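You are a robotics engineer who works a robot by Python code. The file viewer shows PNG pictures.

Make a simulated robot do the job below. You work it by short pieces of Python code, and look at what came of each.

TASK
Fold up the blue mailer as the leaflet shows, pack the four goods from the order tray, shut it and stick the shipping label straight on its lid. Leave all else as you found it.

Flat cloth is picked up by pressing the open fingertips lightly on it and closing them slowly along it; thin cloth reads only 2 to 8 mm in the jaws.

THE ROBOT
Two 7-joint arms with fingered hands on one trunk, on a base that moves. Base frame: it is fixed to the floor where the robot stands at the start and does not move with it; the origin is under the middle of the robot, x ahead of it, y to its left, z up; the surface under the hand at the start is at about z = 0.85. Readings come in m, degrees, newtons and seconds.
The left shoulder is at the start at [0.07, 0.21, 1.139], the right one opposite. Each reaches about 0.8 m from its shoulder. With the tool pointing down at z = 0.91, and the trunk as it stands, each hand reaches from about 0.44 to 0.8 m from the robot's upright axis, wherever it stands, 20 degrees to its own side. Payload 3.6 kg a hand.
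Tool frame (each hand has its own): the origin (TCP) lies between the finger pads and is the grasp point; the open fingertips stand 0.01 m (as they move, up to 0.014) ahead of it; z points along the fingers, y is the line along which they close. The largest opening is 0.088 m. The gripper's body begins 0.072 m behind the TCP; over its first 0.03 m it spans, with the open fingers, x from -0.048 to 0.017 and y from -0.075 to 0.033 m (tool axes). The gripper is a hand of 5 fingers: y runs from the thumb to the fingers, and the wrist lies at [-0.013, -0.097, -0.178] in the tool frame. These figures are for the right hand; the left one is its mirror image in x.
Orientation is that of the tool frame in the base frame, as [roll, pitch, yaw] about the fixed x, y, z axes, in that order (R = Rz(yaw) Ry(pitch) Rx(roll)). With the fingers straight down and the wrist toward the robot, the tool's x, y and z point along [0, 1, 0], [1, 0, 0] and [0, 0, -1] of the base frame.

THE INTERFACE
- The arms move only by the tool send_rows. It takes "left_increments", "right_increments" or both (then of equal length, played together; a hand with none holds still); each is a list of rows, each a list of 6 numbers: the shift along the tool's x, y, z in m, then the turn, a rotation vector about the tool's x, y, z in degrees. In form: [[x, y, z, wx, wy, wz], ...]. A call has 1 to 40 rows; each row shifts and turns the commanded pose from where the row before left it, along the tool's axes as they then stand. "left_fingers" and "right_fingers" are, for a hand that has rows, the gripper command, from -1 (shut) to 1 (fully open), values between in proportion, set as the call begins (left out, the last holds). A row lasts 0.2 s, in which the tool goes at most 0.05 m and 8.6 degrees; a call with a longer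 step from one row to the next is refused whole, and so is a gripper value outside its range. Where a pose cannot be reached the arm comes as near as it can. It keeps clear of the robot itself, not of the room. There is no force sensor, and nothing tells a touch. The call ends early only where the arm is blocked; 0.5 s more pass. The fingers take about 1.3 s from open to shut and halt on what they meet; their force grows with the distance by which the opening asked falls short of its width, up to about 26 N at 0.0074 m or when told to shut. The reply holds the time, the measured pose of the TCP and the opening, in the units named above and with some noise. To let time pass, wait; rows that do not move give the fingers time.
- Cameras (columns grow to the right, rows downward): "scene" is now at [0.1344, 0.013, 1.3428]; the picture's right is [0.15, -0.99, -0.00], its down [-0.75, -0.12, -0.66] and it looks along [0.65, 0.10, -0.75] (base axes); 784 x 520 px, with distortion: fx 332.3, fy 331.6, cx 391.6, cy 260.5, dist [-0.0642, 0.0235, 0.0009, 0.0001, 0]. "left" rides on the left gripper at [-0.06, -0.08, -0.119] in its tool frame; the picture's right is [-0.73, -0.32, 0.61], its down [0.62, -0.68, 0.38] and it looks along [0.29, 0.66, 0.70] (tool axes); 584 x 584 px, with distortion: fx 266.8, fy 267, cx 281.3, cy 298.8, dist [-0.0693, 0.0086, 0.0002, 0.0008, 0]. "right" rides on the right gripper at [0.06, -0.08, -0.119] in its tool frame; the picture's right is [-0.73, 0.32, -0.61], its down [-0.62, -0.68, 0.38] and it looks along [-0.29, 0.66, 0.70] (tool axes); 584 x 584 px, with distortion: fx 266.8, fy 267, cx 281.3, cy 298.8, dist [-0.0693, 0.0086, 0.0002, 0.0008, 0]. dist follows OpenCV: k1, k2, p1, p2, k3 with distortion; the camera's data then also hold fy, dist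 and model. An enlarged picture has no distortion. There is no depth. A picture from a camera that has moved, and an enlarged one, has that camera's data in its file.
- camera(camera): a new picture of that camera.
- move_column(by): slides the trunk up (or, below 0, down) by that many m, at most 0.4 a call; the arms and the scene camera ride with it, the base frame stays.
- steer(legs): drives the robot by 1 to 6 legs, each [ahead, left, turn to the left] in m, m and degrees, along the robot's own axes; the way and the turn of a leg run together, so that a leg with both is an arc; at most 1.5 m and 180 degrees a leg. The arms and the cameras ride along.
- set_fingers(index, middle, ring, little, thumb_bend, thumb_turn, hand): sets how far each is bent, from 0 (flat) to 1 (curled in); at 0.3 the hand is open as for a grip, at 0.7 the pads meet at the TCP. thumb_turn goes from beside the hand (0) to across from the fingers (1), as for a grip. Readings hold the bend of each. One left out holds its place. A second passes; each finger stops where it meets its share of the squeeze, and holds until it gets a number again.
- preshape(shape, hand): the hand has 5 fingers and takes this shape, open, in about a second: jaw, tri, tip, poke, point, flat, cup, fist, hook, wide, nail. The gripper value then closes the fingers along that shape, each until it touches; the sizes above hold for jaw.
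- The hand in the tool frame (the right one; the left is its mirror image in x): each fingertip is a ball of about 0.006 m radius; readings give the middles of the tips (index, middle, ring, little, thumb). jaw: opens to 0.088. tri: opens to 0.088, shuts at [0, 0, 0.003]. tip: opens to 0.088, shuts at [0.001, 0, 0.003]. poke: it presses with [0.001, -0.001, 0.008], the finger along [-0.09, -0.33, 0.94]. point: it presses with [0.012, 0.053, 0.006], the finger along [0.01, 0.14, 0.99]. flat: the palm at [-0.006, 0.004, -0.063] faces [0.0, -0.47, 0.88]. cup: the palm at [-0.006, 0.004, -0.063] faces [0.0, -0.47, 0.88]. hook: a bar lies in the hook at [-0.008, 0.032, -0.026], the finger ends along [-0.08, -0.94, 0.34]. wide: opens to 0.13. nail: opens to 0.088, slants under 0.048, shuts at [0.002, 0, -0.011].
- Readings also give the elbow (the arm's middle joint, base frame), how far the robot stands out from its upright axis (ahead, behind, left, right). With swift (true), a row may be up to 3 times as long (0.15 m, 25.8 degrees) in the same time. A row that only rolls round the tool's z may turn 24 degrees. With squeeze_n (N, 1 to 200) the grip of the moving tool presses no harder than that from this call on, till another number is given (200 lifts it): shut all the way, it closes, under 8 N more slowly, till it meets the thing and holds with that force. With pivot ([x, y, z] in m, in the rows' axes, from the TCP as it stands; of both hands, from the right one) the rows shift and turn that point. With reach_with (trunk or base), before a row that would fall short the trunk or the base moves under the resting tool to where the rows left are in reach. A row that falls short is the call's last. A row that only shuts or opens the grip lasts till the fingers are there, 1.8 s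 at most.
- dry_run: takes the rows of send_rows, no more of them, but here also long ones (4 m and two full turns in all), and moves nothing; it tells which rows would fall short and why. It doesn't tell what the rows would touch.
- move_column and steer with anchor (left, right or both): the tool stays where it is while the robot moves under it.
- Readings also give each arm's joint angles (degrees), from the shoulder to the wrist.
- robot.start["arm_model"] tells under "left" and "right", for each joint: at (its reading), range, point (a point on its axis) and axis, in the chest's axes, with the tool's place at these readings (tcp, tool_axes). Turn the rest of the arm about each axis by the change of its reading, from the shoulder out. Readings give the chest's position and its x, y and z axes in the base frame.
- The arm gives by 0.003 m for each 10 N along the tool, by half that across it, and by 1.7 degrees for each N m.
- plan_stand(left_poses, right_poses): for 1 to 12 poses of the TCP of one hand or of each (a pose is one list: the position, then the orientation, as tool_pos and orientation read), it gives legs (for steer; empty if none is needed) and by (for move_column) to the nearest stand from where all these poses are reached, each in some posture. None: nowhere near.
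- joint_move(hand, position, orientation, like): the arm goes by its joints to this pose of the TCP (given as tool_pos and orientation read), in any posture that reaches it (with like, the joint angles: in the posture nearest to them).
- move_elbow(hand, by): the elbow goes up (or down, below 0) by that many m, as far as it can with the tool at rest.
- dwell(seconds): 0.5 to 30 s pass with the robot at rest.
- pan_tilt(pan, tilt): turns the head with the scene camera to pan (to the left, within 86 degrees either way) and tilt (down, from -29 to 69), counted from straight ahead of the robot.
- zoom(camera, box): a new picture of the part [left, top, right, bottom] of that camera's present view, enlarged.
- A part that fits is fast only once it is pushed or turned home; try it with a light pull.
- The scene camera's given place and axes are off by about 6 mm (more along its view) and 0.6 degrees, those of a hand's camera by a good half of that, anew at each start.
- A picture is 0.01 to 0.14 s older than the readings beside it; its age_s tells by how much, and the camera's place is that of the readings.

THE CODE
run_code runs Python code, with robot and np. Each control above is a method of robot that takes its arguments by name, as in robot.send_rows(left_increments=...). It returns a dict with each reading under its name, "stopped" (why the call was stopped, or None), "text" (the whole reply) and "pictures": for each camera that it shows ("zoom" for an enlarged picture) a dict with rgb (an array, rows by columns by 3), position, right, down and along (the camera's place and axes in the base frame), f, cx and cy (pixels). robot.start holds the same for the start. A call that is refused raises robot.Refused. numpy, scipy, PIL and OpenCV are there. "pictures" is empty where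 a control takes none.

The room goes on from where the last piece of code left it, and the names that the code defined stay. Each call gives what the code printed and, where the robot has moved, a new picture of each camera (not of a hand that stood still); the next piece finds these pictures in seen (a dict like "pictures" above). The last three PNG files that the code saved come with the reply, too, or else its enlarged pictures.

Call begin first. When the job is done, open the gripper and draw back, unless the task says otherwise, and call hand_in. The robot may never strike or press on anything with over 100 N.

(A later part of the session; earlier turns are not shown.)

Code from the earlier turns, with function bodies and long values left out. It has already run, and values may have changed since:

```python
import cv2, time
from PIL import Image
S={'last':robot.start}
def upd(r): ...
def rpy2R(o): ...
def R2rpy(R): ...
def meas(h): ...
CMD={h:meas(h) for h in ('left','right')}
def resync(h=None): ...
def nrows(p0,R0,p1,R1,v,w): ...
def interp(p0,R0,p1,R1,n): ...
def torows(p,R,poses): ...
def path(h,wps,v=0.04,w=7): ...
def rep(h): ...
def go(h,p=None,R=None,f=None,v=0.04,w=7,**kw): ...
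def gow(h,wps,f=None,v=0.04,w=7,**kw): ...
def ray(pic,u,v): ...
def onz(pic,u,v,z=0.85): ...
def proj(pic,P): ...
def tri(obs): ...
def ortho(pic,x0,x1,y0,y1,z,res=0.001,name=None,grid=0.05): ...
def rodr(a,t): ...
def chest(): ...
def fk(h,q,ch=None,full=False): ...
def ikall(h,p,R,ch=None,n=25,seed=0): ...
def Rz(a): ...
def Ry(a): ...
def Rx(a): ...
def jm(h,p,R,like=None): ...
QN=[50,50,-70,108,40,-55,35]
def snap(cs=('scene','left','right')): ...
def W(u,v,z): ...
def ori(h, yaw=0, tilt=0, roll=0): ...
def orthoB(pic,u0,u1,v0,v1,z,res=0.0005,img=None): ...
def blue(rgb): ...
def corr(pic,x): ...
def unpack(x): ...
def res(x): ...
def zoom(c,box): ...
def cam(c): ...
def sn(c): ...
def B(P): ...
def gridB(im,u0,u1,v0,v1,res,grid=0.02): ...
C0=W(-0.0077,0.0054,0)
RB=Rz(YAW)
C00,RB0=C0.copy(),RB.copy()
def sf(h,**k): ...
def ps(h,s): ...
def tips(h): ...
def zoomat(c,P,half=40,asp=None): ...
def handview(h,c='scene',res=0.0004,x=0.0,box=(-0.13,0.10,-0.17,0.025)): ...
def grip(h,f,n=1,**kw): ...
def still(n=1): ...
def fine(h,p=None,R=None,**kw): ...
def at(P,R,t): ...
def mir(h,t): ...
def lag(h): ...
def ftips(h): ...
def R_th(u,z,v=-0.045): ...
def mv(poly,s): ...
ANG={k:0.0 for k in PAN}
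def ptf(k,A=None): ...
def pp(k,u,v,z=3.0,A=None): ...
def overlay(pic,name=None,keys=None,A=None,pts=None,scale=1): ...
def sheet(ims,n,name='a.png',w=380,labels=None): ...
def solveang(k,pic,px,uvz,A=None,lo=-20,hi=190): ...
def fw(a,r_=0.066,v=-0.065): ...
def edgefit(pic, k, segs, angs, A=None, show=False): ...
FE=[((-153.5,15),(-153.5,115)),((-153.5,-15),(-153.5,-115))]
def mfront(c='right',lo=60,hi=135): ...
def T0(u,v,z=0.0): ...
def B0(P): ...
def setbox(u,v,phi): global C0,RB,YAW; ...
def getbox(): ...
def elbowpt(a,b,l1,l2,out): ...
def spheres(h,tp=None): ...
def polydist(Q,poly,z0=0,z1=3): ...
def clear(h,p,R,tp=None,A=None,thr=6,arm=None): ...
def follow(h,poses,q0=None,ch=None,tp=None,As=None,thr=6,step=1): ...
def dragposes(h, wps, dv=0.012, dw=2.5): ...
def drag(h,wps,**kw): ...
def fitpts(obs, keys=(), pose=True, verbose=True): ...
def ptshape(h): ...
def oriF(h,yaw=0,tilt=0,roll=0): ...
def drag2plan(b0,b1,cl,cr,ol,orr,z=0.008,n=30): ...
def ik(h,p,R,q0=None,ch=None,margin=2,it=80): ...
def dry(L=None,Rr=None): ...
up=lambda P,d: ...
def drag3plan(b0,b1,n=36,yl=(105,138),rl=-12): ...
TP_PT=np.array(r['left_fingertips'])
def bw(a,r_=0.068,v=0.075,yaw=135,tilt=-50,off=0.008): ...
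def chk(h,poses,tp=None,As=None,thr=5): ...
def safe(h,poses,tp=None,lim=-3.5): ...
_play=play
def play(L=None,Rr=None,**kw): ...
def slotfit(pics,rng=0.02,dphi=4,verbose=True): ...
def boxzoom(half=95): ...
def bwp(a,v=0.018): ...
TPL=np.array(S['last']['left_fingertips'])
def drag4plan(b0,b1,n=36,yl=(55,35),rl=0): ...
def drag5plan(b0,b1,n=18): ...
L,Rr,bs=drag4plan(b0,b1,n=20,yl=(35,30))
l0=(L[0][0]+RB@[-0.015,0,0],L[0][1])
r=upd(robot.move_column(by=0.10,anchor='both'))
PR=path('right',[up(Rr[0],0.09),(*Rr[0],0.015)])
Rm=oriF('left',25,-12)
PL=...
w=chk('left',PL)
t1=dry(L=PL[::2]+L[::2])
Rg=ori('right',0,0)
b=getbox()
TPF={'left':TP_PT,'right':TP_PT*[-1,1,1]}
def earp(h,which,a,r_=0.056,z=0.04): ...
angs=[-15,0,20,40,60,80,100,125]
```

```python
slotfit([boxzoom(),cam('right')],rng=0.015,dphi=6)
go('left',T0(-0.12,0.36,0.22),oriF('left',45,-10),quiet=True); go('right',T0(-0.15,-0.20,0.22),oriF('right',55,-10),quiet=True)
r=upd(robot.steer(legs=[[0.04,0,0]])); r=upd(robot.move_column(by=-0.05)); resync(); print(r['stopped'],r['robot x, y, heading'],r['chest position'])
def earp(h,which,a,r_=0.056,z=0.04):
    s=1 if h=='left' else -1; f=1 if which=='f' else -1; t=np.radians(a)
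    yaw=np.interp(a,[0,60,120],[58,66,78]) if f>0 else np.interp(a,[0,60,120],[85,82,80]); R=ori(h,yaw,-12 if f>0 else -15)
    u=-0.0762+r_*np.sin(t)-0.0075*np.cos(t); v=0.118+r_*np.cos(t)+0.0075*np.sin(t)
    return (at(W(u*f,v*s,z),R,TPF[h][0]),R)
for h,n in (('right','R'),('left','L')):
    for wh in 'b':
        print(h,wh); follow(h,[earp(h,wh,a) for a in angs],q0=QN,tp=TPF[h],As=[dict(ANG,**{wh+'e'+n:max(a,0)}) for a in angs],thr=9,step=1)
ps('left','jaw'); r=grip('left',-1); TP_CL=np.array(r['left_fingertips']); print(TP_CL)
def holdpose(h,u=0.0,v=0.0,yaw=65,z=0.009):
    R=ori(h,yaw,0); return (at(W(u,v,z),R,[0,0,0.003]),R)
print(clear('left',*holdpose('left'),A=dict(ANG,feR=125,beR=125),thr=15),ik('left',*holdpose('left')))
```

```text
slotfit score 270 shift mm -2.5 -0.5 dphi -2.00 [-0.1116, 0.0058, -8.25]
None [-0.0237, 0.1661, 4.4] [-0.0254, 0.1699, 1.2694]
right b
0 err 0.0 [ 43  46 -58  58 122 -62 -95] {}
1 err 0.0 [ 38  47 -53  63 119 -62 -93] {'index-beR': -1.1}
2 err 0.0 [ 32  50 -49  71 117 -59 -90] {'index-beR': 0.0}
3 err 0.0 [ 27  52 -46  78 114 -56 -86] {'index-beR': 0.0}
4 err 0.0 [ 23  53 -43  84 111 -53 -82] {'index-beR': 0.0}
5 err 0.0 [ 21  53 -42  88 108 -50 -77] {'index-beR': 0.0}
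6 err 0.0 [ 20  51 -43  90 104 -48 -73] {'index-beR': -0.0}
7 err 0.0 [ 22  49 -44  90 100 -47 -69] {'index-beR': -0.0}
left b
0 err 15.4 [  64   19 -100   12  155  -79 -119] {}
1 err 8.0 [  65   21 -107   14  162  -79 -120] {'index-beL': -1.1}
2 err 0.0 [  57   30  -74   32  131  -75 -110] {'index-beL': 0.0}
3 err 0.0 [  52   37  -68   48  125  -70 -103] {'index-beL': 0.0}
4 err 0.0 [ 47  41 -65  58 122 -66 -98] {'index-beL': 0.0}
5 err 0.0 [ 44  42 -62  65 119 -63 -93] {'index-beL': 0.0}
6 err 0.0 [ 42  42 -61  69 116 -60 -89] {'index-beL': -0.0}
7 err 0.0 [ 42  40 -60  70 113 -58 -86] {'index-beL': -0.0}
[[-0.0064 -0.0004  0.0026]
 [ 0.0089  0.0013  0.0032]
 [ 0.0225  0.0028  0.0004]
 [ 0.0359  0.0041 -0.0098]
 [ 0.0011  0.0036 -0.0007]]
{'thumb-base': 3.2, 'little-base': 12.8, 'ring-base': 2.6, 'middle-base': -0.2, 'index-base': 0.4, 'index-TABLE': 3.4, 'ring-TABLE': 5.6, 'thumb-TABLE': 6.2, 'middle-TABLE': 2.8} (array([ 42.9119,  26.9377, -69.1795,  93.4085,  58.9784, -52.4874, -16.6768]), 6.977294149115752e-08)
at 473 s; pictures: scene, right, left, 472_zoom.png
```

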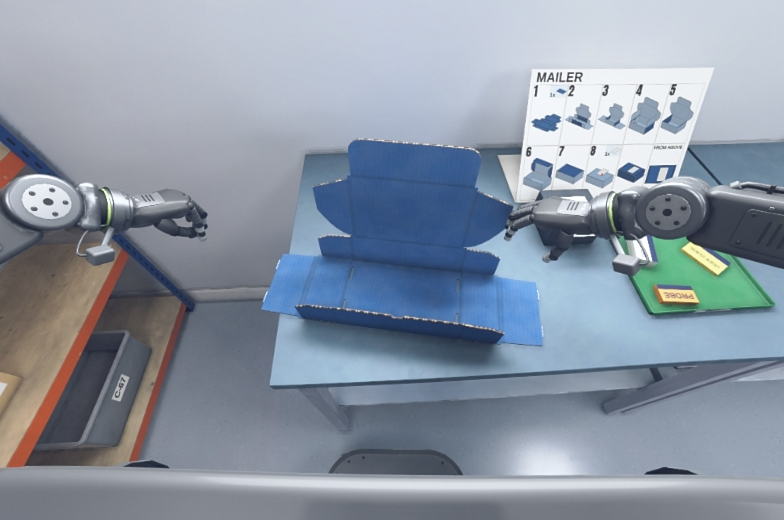

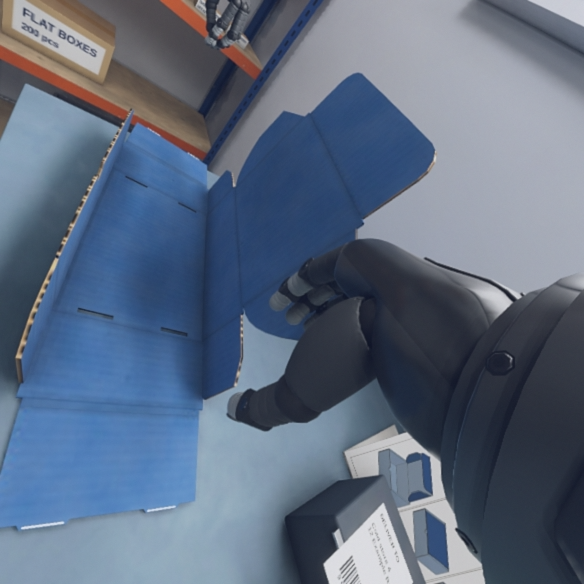

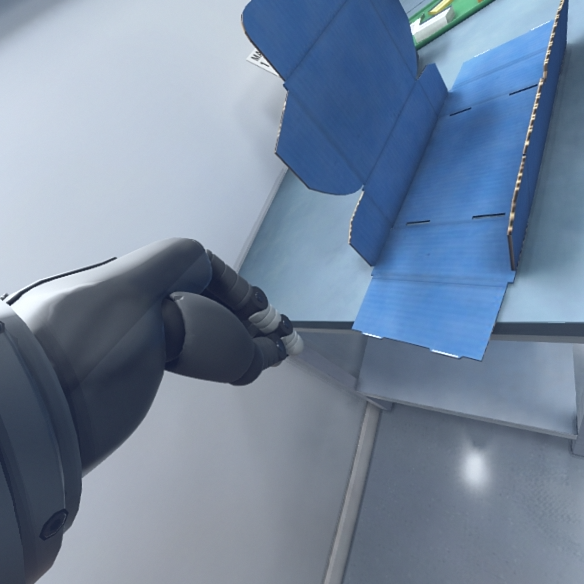

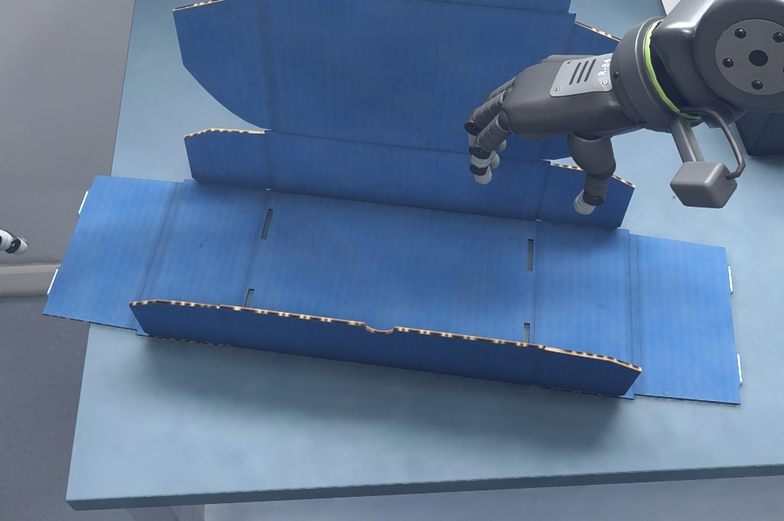

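```python
def hold(h,u=0.0,v=0.0,yaw=65,press=0.0055):
    hp=holdpose(h,u,v,yaw)
    P=path(h,[up(hp,0.12),(*up(hp,0.012),0.02)]); w=chk(h,P); print('hold path',w)
    play(**{'L' if h=='left' else 'Rr':P},quiet=True); fine(h); go(h,*up(hp,-press),v=0.004,quiet=True); print('lag',lag(h),ftips(h)[:,2])
def pl(h,P,**kw): return play(L=P,**kw) if h=='left' else play(Rr=P,**kw)
def flatpoint(h):
    ps(h,'point'); still(); sf(h,index=0); r=still(); TPF[h]=np.array(r[h+'_fingertips']); print(TPF[h][[0,4]])
go('right',T0(-0.18,-0.26,0.16),oriF('right',55,-12),quiet=True)
flatpoint('right'); hold('left',0.0,-0.01)
def EE(k):
    s=1 if k[-1]=='L' else -1; f=-1 if k[0]=='f' else 1
    return [((151.5*f,120*s),(149*f,165*s)),((149*f,165*s),(136.5*f,189.5*s))]
def mear(k,pics): return [edgefit(p,k,EE(k),np.arange(40,140,0.5)) for p in pics]
e0=earp('right','f',-15); P=path('right',[up(e0,0.08),(*e0,0.015)]); print(chk('right',P)); pl('right',P,quiet=True); fine('right')
pl('right',[earp('right','f',a) for a in np.arange(-11,115.1,4.5)]); still(8)
pics=[boxzoom(),cam('left'),cam('right')]; print('held',mear('feR',pics)); i1=pics[0]
pl('right',[earp('right','f',a) for a in np.arange(110,59,-5)]); still(3)
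pics=[boxzoom(),cam('left'),cam('right')]; slotfit(pics,0.008,2); print('rest',mear('feR',pics)); sheet([i1,pics[0]],2,w=600)
```

```text
[[ 0.01    0.0811 -0.0206]
 [ 0.0151  0.0259 -0.0228]]
hold path {}
left pos [0.4276 0.1835 0.8747] err mm [-0.2 -1.7  0.7] rot err [-0.1 -0.1  0. ] open 0.0 t 484.0
lag [-0.7146 -2.6834  4.6   ] [ 8.7  9.8 11.2 21.1 13.6]
{}
right pos [ 0.2888 -0.0369  0.8533] err mm [ 1.9 -0.   0.3] rot err [ 0.1 -0.2 -0.1] open 0.0402 t 490.7
right pos [0.3907 0.0207 0.8532] err mm [0.9 0.2 0.2] rot err [-0.2 -0.   0.2] open 0.0412 t 497.1
held [(51.0, 5.1), (52.5, 4.8), (41.5, 2.0)]
right pos [ 0.364  -0.0282  0.8533] err mm [ 0.1 -1.3  0.3] rot err [0.  0.1 0.2] open 0.0406 t 504.1
slotfit score 18 shift mm -0.5 3.5 dphi -0.75 [-0.1116, 0.0093, -9.0]
rest [(40.0, 5.2), (40.0, 5.5), (40.0, 0.0)]
at 506 s; pictures: scene, right, left, a.png
```

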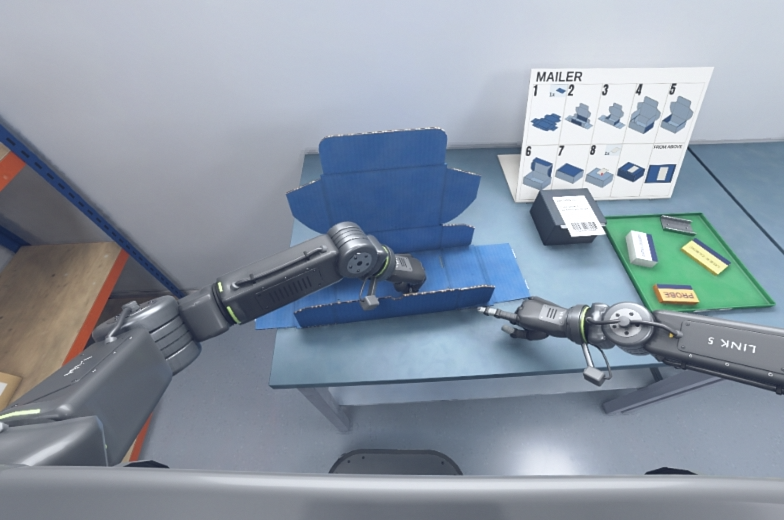

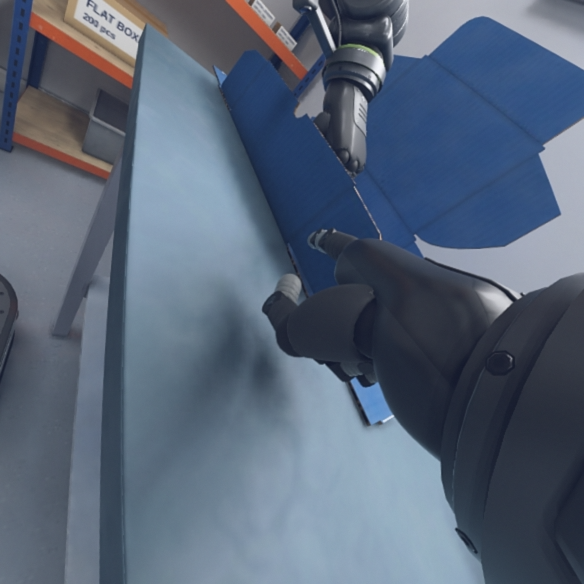

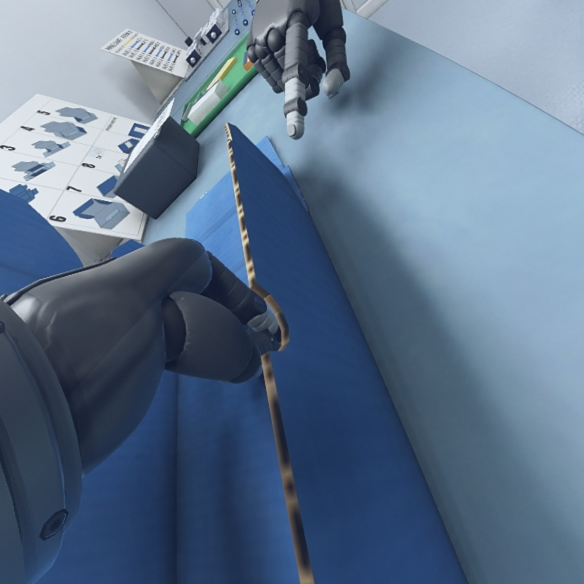

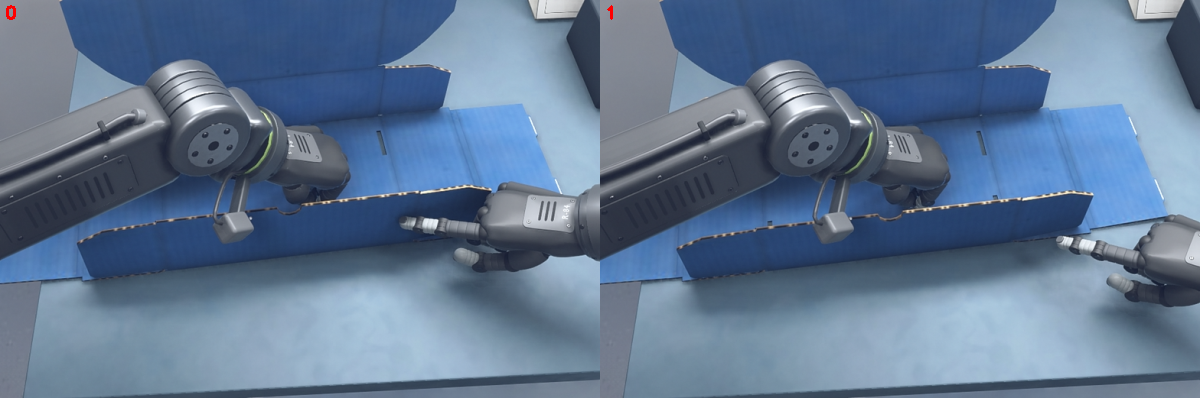

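```python
print(lag('left'),ftips('left')[:,2])
play(L=path('left',[(*up(CMD['left'],0.02),0.008),up(CMD['left'],0.14),(T0(-0.13,0.20,0.2),oriF('left',55,0))]),Rr=path('right',[(CMD['right'][0]+RB0@[-0.02,-0.03,0.02],None,0.015),(T0(-0.2,-0.30,0.16),oriF('right',55,-12))]),quiet=True)
ps('left','jaw')
setbox(-0.10,0.01,10); pics=[boxzoom(),cam('left')]; slotfit(pics,0.03,10)
print('front',[edgefit(p,'front',FE,np.arange(70,120,0.5)) for p in pics],'ear',[edgefit(p,'feR',EE('feR'),np.arange(-10,60,0.5)) for p in pics])
overlay(pics[0],'a.png');
```

```text
[ 1.7573 -1.6331  5.3   ] [10.8 10.5 11.9 21.8 14.5]
slotfit score 260 shift mm 19.5 11.5 dphi -3.25 [-0.0828, 0.0247, 6.75]
front [(93.0, 33.5), (93.0, 17.9)] ear [(9.5, 22.2), (14.0, 3.2)]
at 510 s; pictures: scene, right, left, a.png
```

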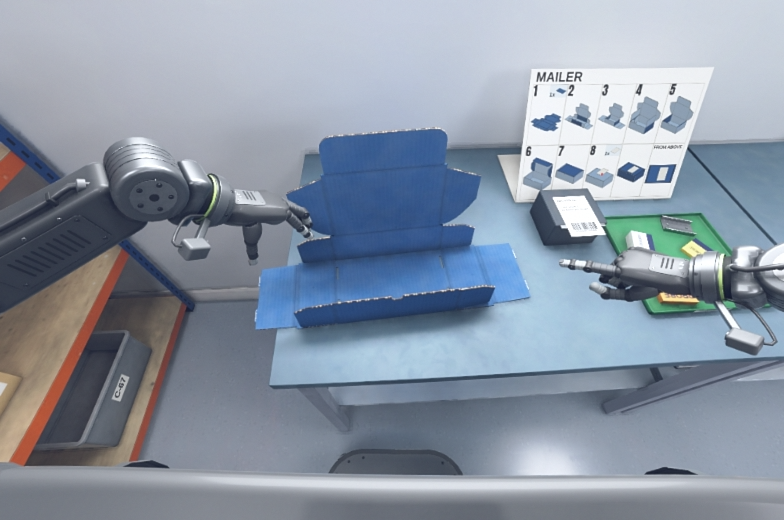

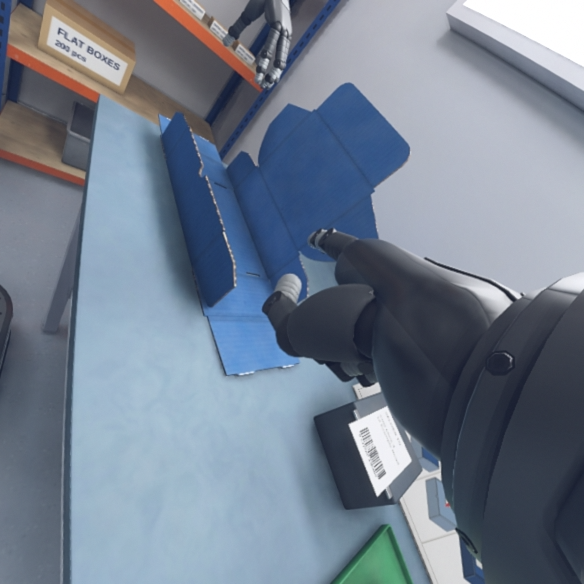

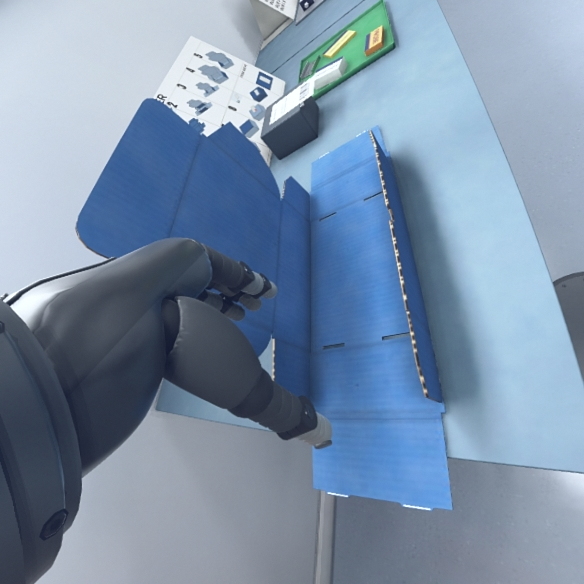

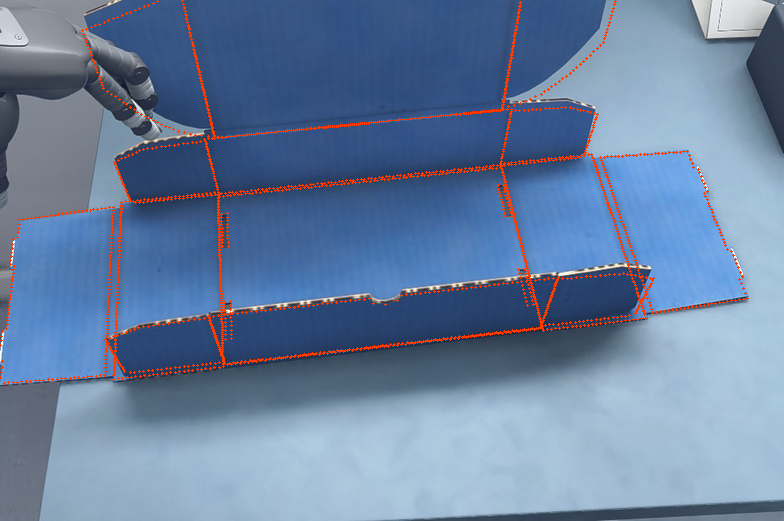

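```python
ANG['feR']=9.5; ANG['front']=92
def brown(pic,s=1.0):
    a=pic['rgb'].astype(np.float32); return cv2.GaussianBlur(np.clip(a[...,0]-a[...,2]+25,0,60),(0,0),s)
def linefit(pics,p,q,d1,d2,r1=0.008,r2=0.008,st=0.0004):
    # slide a 3D segment (box frame, m) along d1,d2 to best match the brown cut edge in all pictures
    a=np.arange(-r1,r1,st); b=np.arange(-r2,r2,st); Aa,Bb=np.meshgrid(a,b,indexing='ij'); Q=np.linspace(p,q,40)
    P=Q[None]+Aa.reshape(-1,1,1)*np.array(d1)+Bb.reshape(-1,1,1)*np.array(d2); Pw=C0+P.reshape(-1,3)@RB.T; tot=0
    for pic in pics:
        uv=proj(pic,Pw).astype(np.float32).reshape(-1,40,2); s=cv2.remap(brown(pic,1.5),uv[...,0],uv[...,1],cv2.INTER_LINEAR).mean(1); tot=tot+s/(s.max()+1e-6)
    i=np.argmax(tot); return np.round(P[i].mean(0)*1000,1),round(float(tot[i]),2)
zl=zoomat('left',W(-0.076,0.03,0.07),130); zr=zoomat('right',W(-0.076,-0.03,0.07),110); zs=boxzoom(70)
for v0,v1 in ((0.02,0.11),(-0.11,-0.02)):
    print('front top',linefit([zs,zl,zr],(-0.075,v0,0.079),(-0.075,v1,0.079),(1,0,0),(0,0,1)))
print('back ear top',linefit([zs,zoomat('left',W(0.076,0.14,0.07),100)],(0.076,0.122,0.0765),(0.076,0.16,0.0745),(1,0,0),(0,0,1)))
ps('right','jaw'); still()
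def holdpose(h,u=0.0,v=0.0,yaw=80,z=0.009):
    R=ori(h,yaw,-1); return (at(W(u,v,z),R,[0,0,0.0025]),R)
print(clear('right',*holdpose('right',-0.005,-0.015),A=dict(ANG,feL=125,beL=125),thr=15),ik('right',*holdpose('right',-0.005,-0.015)))
hold('right',-0.005,-0.015,80,0.009)
```

```text
front top (array([-73.4,  65. ,  79.8]), 2.86)
front top (array([-72.6, -65. ,  79.8]), 2.87)
back ear top (array([ 79.2, 141. ,  77.9]), 1.97)
{'index-base': 1.1, 'ring-base': 2.4, 'thumb-base': 0.0, 'middle-base': 0.8, 'index-TABLE': 4.1, 'ring-TABLE': 5.4, 'thumb-TABLE': 3.0, 'middle-TABLE': 3.8} (array([ 58.5418,  27.1985, -85.7843,  81.5791, -90.0997,  45.45  , 135.4609]), 2.322223869978847e-06)
hold path {}
right pos [0.455  0.1994 0.8743] err mm [ 1.6 -1.6  0.8] rot err [-0.1  0.1 -0.1] open 0.082 t 518.1
Traceback (most recent call last):
  File "code65", line 5, in hold
    play(**{'L' if h=='left' else 'Rr':P},quiet=True); fine(h); go(h,*up(hp,-press),v=0.004,quiet=True); print('lag',lag(h),ftips(h)[:,2])
                                                                ~~^^^^^^^^^^^^^^^^^^^^^^^^^^^^^^^^^^^^^
  File "code2", line 63, in go
    return play(L=P,lf=f,**kw) if h=='left' else play(Rr=P,rf=f,**kw)
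                                                 ~~~~^^^^^^^^^^^^^^^^
  File "code52", line 18, in play
    if Rr: safe('right',Rr)
           ~~~~^^^^^^^^^^^^
  File "code52", line 14, in safe
    if bad: raise Exception('would hit: %s'%bad)
            ^^^^^^^^^^^^^^^^^^^^^^^^^^^^^^^^^^^^
Exception: would hit: {'thumb-TABLE': (-6.0, 5), 'index-TABLE': (-4.9, 5), 'ring-TABLE': (-3.6, 5), 'middle-TABLE': (-5.2, 5)}
at 518 s; pictures: scene, right, 519_zoom.png, 521_zoom.png, 523_zoom.png
```

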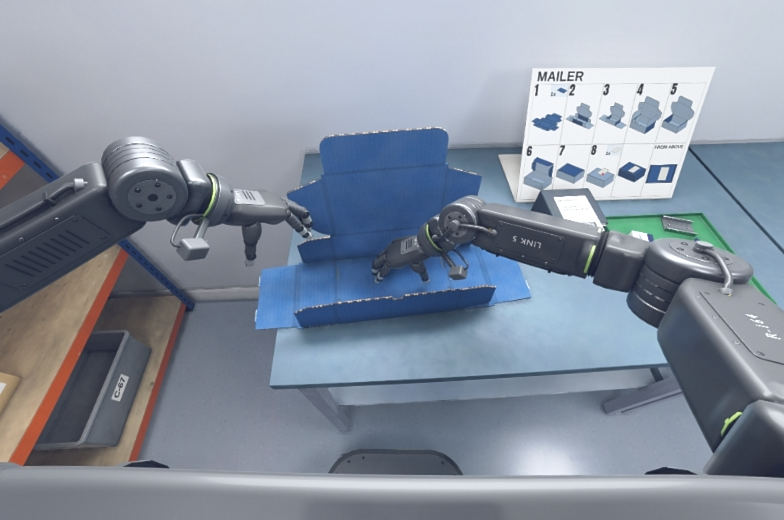

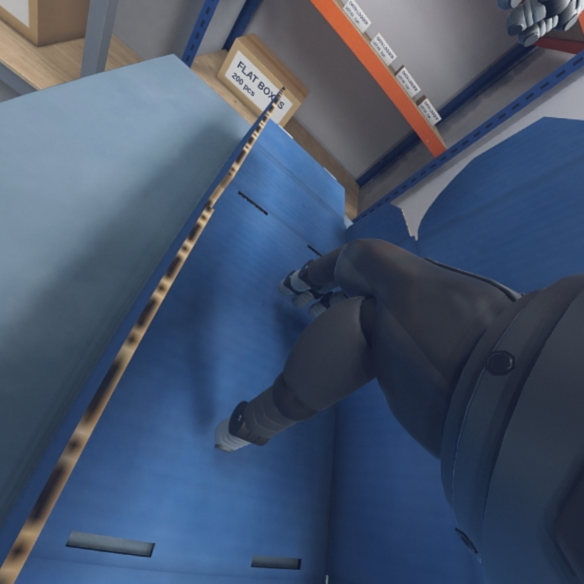

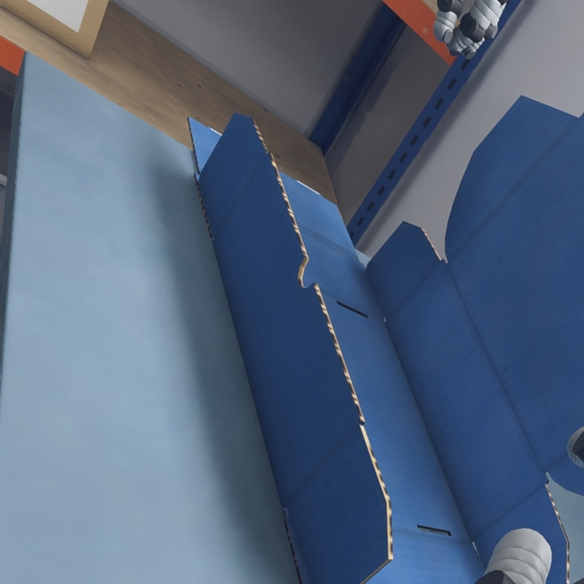

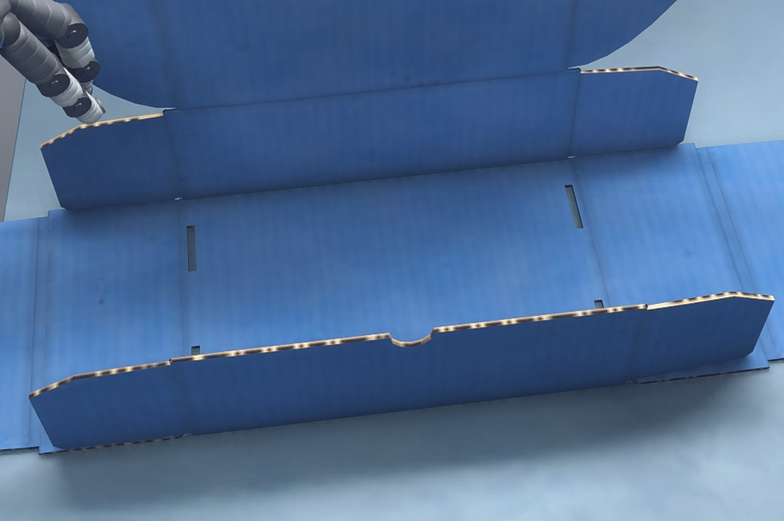

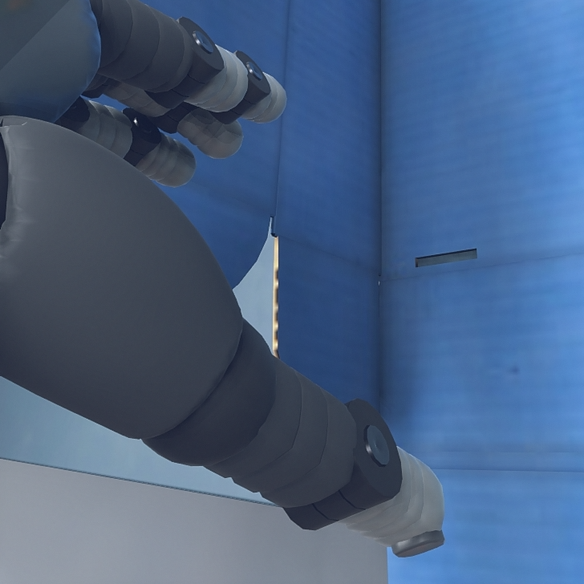

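```python
HZ=2.8; ANG['front']=93.5; ANG['back']=89.5; ANG['lid']=-1
def press(h,dz,v=0.003):
    P=path(h,[(*up(CMD[h],-dz),v)]); r=_play(**{'L' if h=='left' else 'Rr':P},quiet=True); print('lag',lag(h),ftips(h)[:,2],S['last'][h+'_bend']); return r
def hold(h,u=0.0,v=0.0,yaw=80,pr=0.009):
    hp=holdpose(h,u,v,yaw)
    P=path(h,[up(hp,0.12),(*up(hp,0.012),0.02)]); w=chk(h,P); print('hold path',w)
    pl(h,P,quiet=True); fine(h); press(h,0.012+pr)
press('right',0.016); press('right',0.003); press('right',0.003)
go('left',T0(-0.12,0.30,0.17),oriF('left',60,-5),quiet=True); flatpoint('left')
def fwout(a,v=0.09,r_=0.066):
    t=np.radians(a); R=ori('left',105,5,-10)
    return (at(W(-0.0765-r_*np.cos(t)+0.006*np.sin(t),v,0.003+r_*np.sin(t)+0.006*np.cos(t)),R,TPF['left'][0]),R)
angs=[105,90,80,70,62]
follow('left',[fwout(a) for a in angs],tp=TPF['left'],As=[dict(ANG,front=min(a,93)) for a in angs],thr=8);
```

```text
lag [ 0.5776 -1.0236  3.3004] [ 9.6  9.3 10.9 28.3  8.6] [0.3, 0.31, 0.3, 0.3, 0.35, 0.97]
lag [ 0.3963 -1.3939  6.0004] [ 9.7  9.4 11.1 28.5  7.8] [0.3, 0.31, 0.3, 0.3, 0.35, 0.97]
lag [ 0.9139 -2.3224  9.6004] [10.4 10.1 11.8 29.3  8.3] [0.3, 0.3, 0.3, 0.3, 0.37, 0.97]
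[[-0.01    0.0809 -0.0202]
 [-0.0157  0.0263 -0.0219]]
0 err 0.0 [ 61  48 -82  90 104 -67 -62] {}
1 err 0.0 [ 65  51 -89  95 106 -63 -60] {'index-front': -0.2, 'thumb-feL': 6.9}
2 err 0.0 [ 66  52 -91  98 106 -61 -59] {'index-front': -0.2}
3 err 0.0 [ 66  53 -92 100 105 -60 -58] {'index-front': -0.1}
4 err 0.0 [ 65  54 -92 102 104 -59 -57] {'index-front': -0.1}
at 528 s; pictures: scene, right, left
```

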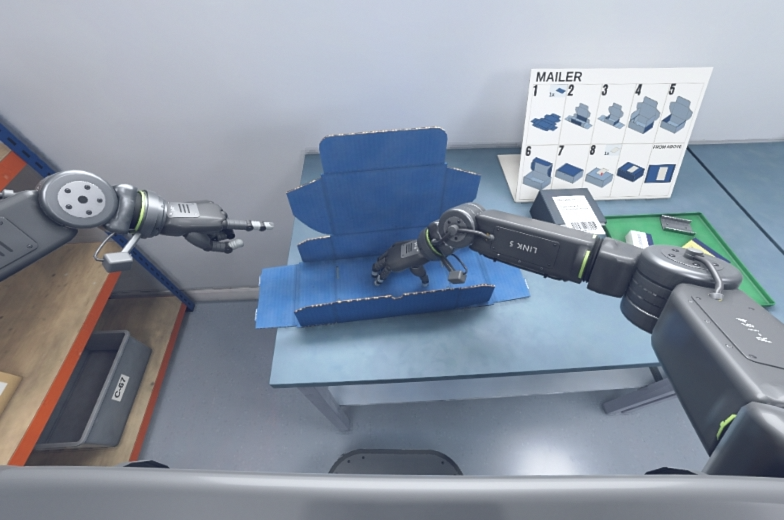

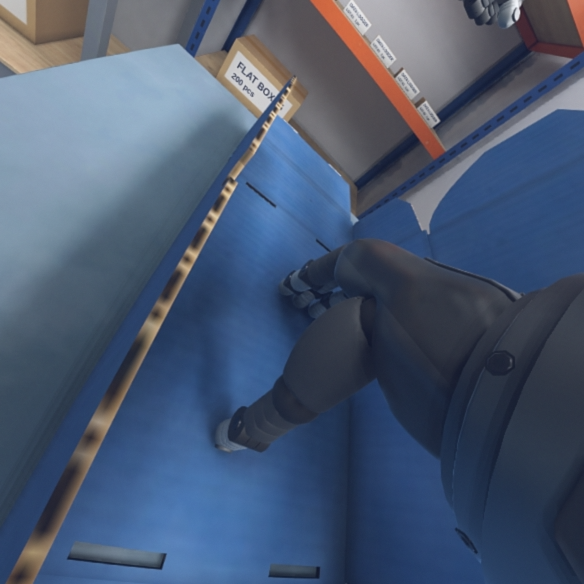

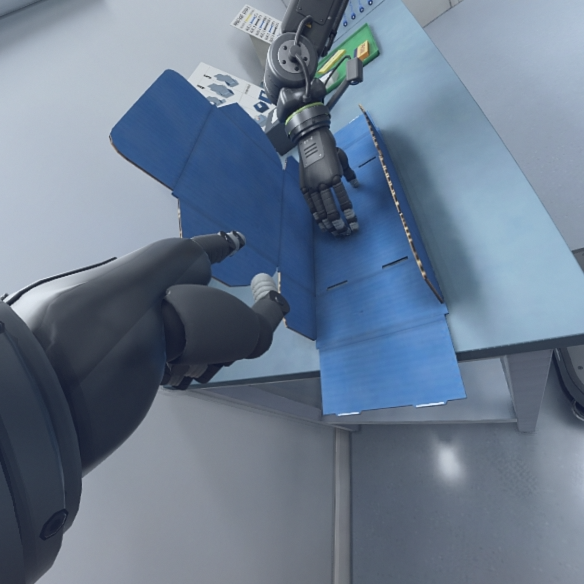

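```python
def wallang(pics,k='front'):
    return [edgefit(p,'front',FE,np.arange(55,125,0.25)) for p in pics]
f0=fwout(108); P=path('left',[up(f0,0.05),(*f0,0.015)]); print(chk('left',P)); pl('left',P,quiet=True); fine('left')
print('before',wallang([cam('right'),cam('left'),boxzoom(70)]))
for amin in (72,):
    pl('left',[fwout(a) for a in np.arange(104,amin-0.1,-3)],quiet=True); still(4); print('held',wallang([cam('right'),cam('left')]))
    pl('left',[fwout(a) for a in np.arange(amin+4,105,4)],quiet=True); still(2); pics=[cam('right'),cam('left'),boxzoom(70)]; slotfit(pics,0.008,2); print('rest',wallang(pics))
```

```text
{}
left pos [0.3969 0.3761 0.9003] err mm [-0.8 -0.2  0.9] rot err [ 0.1  0.1 -0.3] open 0.0405 t 535.8
before [(96.25, 47.3), (94.5, 25.5), (93.5, 40.1)]
held [(79.25, 37.8), (79.0, 22.7)]
slotfit score 272 shift mm 0.5 0.0 dphi 0.50 [-0.0823, 0.0248, 7.25]
rest [(84.0, 44.9), (82.0, 21.6), (81.75, 44.6)]
at 547 s; pictures: scene, left, 549_zoom.png, 559_zoom.png
```

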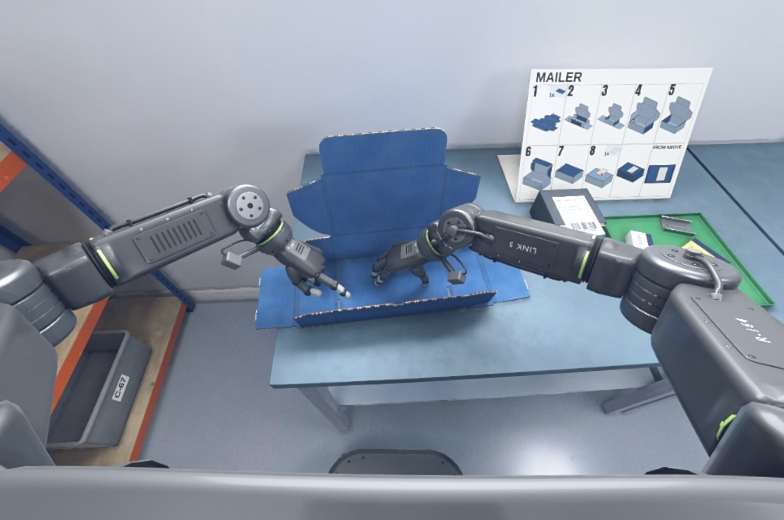

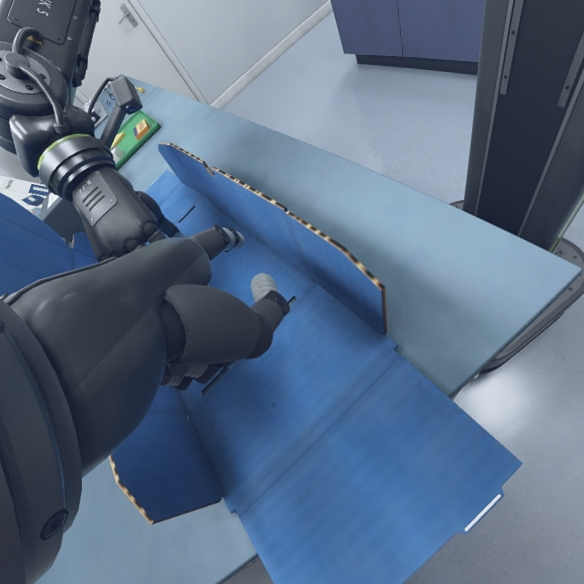

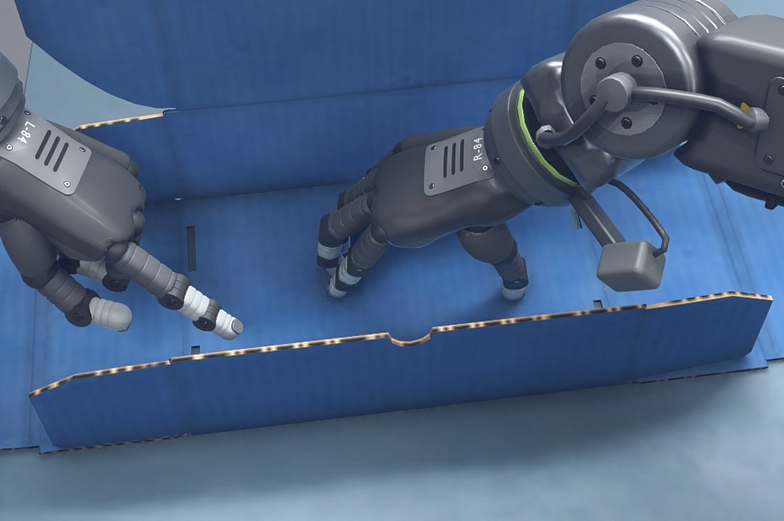

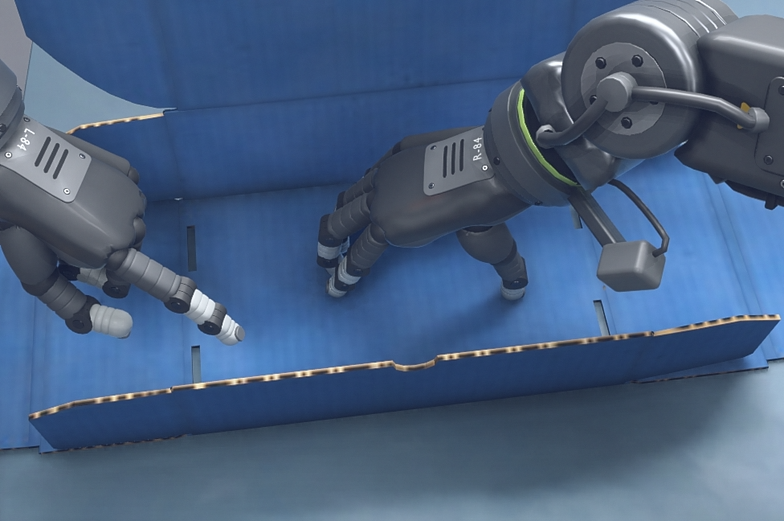

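```python
ANG['front']=82
def boxz(half=70,P=None):
    c=zoomat('scene',W(0,0,0.03) if P is None else P,half); return c
e0=earp('left','f',-25); P=path('left',[up(CMD['left'],0.04),up(e0,0.10),(*e0,0.015)],v=0.025); print(chk('left',P)); pl('left',P,quiet=True); fine('left')
pl('left',[earp('left','f',a) for a in np.arange(-21,60.1,4.5)])
pics=[boxz(),cam('right')]; slotfit(pics,0.012,5); w=wallang(pics); print(w); ANG['front']=w[0][0]
def mear(k,pics,lo=0): return [edgefit(p,k,EE(k),np.arange(lo,140,0.5)) for p in pics]
print(mear('feL',pics),ftips('left')[0]); Image.fromarray(pics[0]['rgb']).save('a.png')
```

```text
{}
left pos [0.2701 0.4158 0.8527] err mm [-0.   0.1 -0.7] rot err [-0.1 -0.1 -0. ] open 0.0403 t 555.5
left pos [0.3543 0.4257 0.8541] err mm [-0.9  0.7  0.7] rot err [-0.  -0.3  0. ] open 0.0366 t 560.3
slotfit score 214 shift mm 1.5 0.0 dphi -0.50 [-0.0808, 0.025, 6.75]
[(91.5, 41.0), (94.0, 46.9)]
[(56.0, 38.4), (9.5, 20.6)] [-42.3 152.9  35.7]
at 561 s; pictures: scene, left, a.png
```

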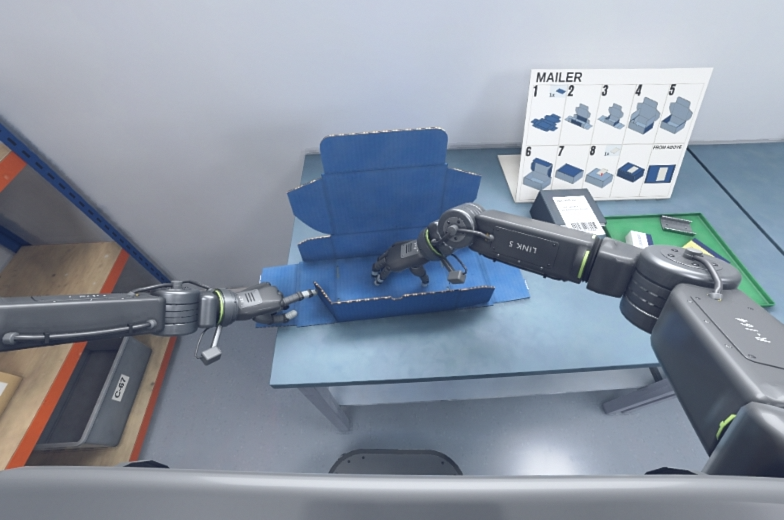

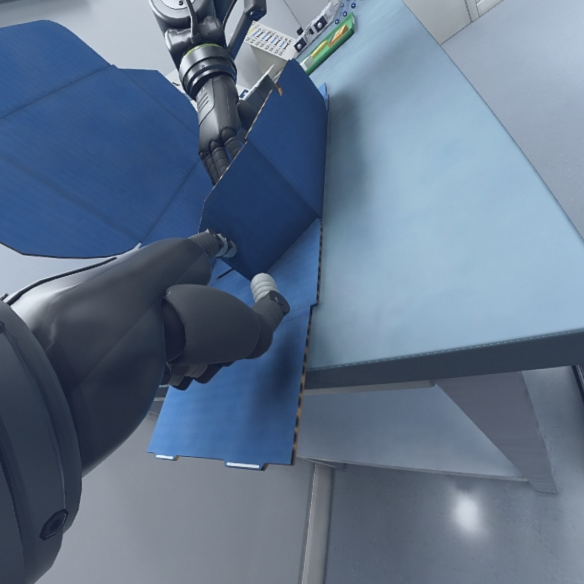

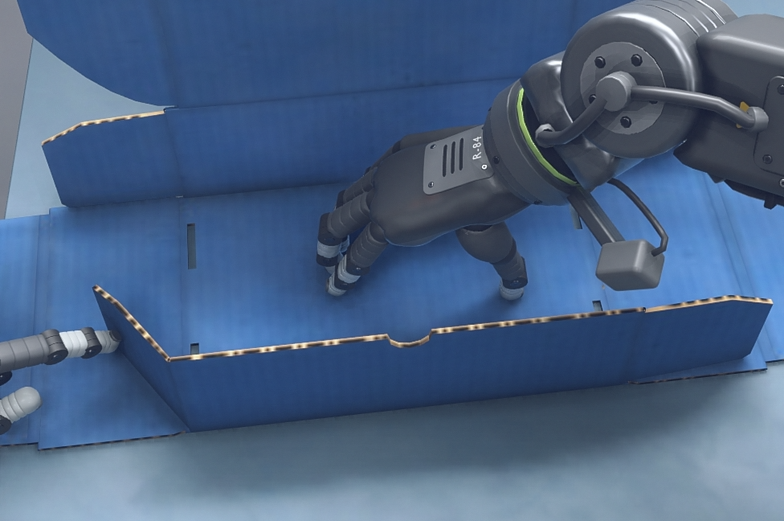

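```python
def earinfo(k,pics=None):
    pics=pics or [boxz()]
    if k[0]=='f': ANG['front']=wallang(pics[:1])[0][0]
    m=mear(k,pics,40); ANG[k]=m[0][0]; print(k,m,'front',ANG['front']); return pics[0]
def foldear(h,wh,a0,amax,back=62,hold_s=4):
    k=wh+'e'+('L' if h=='left' else 'R')
    pl(h,[earp(h,wh,a) for a in np.linspace(a0,amax,int((amax-a0)/4.5)+2)],quiet=True); still(2*hold_s); i1=earinfo(k)
    pl(h,[earp(h,wh,a) for a in np.linspace(amax,back,int((amax-back)/5)+2)[1:]],quiet=True); still(3); i2=earinfo(k)
    sheet([i1,i2],2,w=560)
foldear('left','f',62,118)
```

```text
feL [(116.0, 34.9)] front 82.25
feL [(91.5, 35.8)] front 82.5
at 576 s; pictures: scene, left, a.png
```

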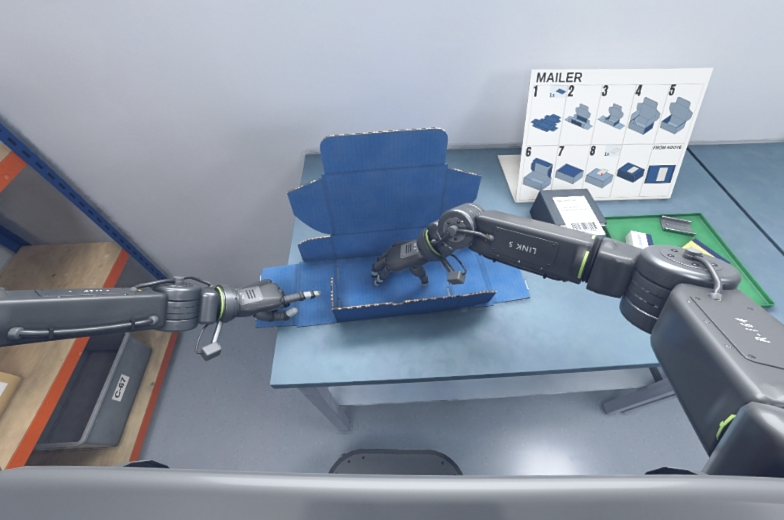

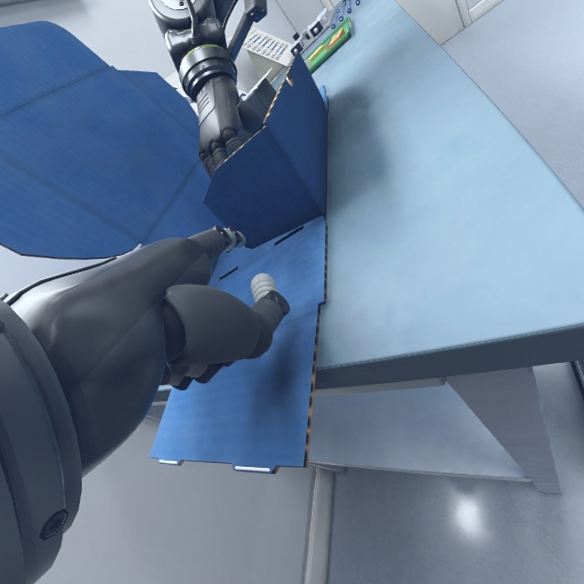

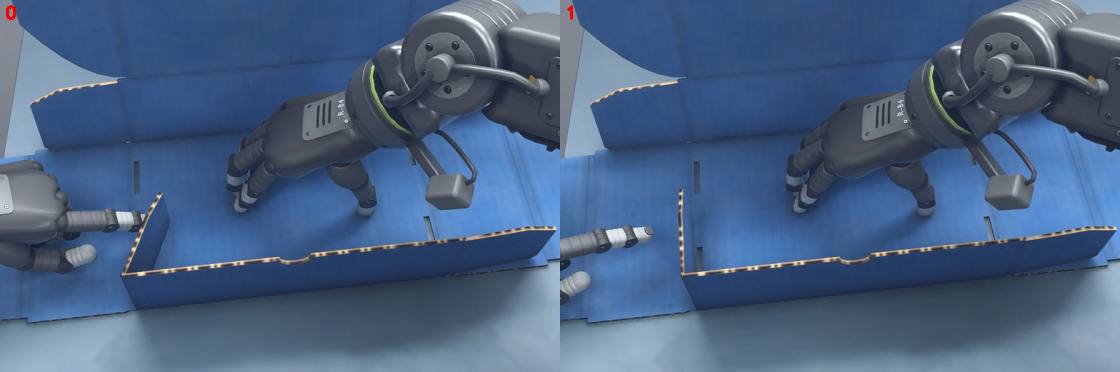

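```python
def earapproach(h,wh):
    s=1 if h=='left' else -1; e0=earp(h,wh,-20); c=CMD[h]; cur=B(c[0]+c[1]@TPF[h][0])
    P=path(h,[(c[0]+RB@[0,s*0.215-cur[1],0.005],None),(e0[0]+RB@[0,s*0.045,0.005],e0[1]),(*e0,0.012)],v=0.025)
    w=chk(h,P); print(w); t=dry(**{'L' if h=='left' else 'Rr':P[::2]+[earp(h,wh,a) for a in range(0,121,20)]})
    if w or 'every row' not in t: raise Exception('check')
    pl(h,P,quiet=True); fine(h)
earapproach('left','b')
foldear('left','b',-16,117)
pics=[boxz(),cam('right')]; slotfit(pics,0.008,2)
```

```text
{}
every row is in reach
left fingertips at the last pose, as now bent (base frame): [[0.46, 0.316, 0.891], [0.442, 0.408, 0.895], [0.453, 0.415, 0.899], [0.462, 0.42, 0.902], [0.435, 0.364, 0.878]]
left pos [0.5097 0.475  0.8507] err mm [-0.7 -0.5  1.2] rot err [ 0.  -0.4  0. ] open 0.0403 t 584.3
beL [(117.5, 5.6)] front 82.5
beL [(44.5, 3.5)] front 82.5
slotfit score 195 shift mm 1.0 0.5 dphi -0.50 [-0.0799, 0.0256, 6.25]
at 602 s; pictures: scene, left, a.png
```

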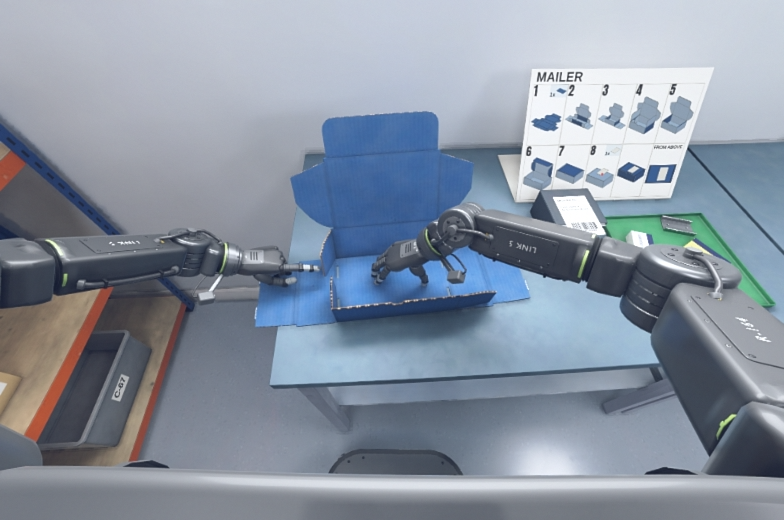

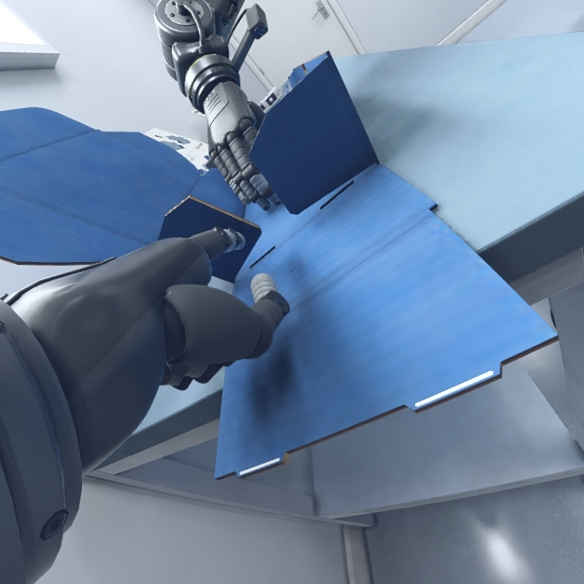

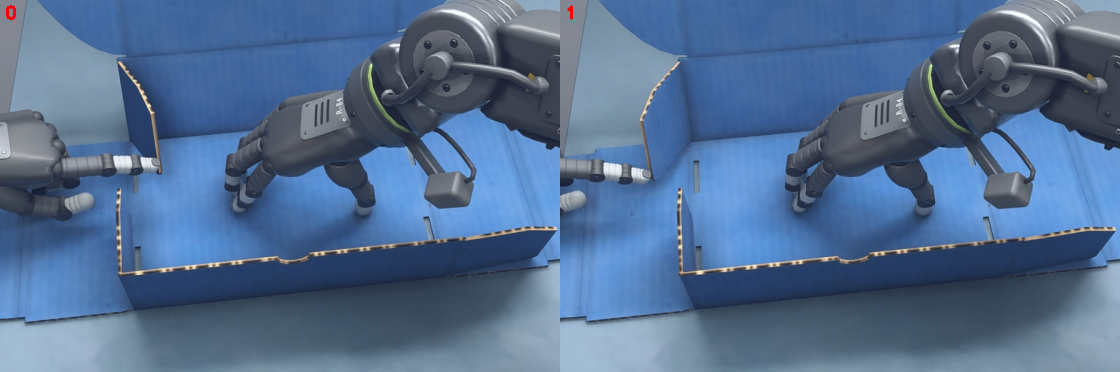

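```python
go('left',CMD['left'][0]+RB@[0,0.04,0.0],v=0.01,quiet=True)
def segpts(k,segs,A,n=25):
    R,t=ptf(k,A); Q=np.vstack([np.linspace([*p,1.5],[*q,1.5],n) for p,q in segs]); return C0+((Q@R.T+t)/1000)@RB.T
def edgefit2(pics,k1,r1,k2,r2,items):
    bs=[brown(p,1.5) for p in pics]; best=(-1,); A=dict(ANG)
    for a in r1:
        A[k1]=a
        for b in r2:
            A[k2]=b; Q=np.vstack([segpts(k,s,A) for k,s in items]); sc_=0
            for p,br in zip(pics,bs):
                uv=proj(p,Q).astype(np.float32); sc_+=cv2.remap(br,uv[:,0:1],uv[:,1:2],cv2.INTER_LINEAR).mean()
            if sc_>best[0]: best=(round(float(sc_),1),float(a),float(b))
    ANG[k1],ANG[k2]=best[1],best[2]; print(k1,best[1],k2,best[2],'score',best[0])
def backfit(pics,n='L'):
    o='R' if n=='L' else 'L'
    edgefit2(pics,'back',np.arange(70,100,1.0),'be'+n,np.arange(50,130,1.5),[('be'+n,EE('be'+n)),('be'+o,EE('be'+o))])
zs=boxz(85,W(0.02,0,0.06)); backfit([zs]); overlay(zs,'a.png');
```

```text
back 75.0 beL 74.0 score 22.7
at 606 s; pictures: scene, left, a.png
```

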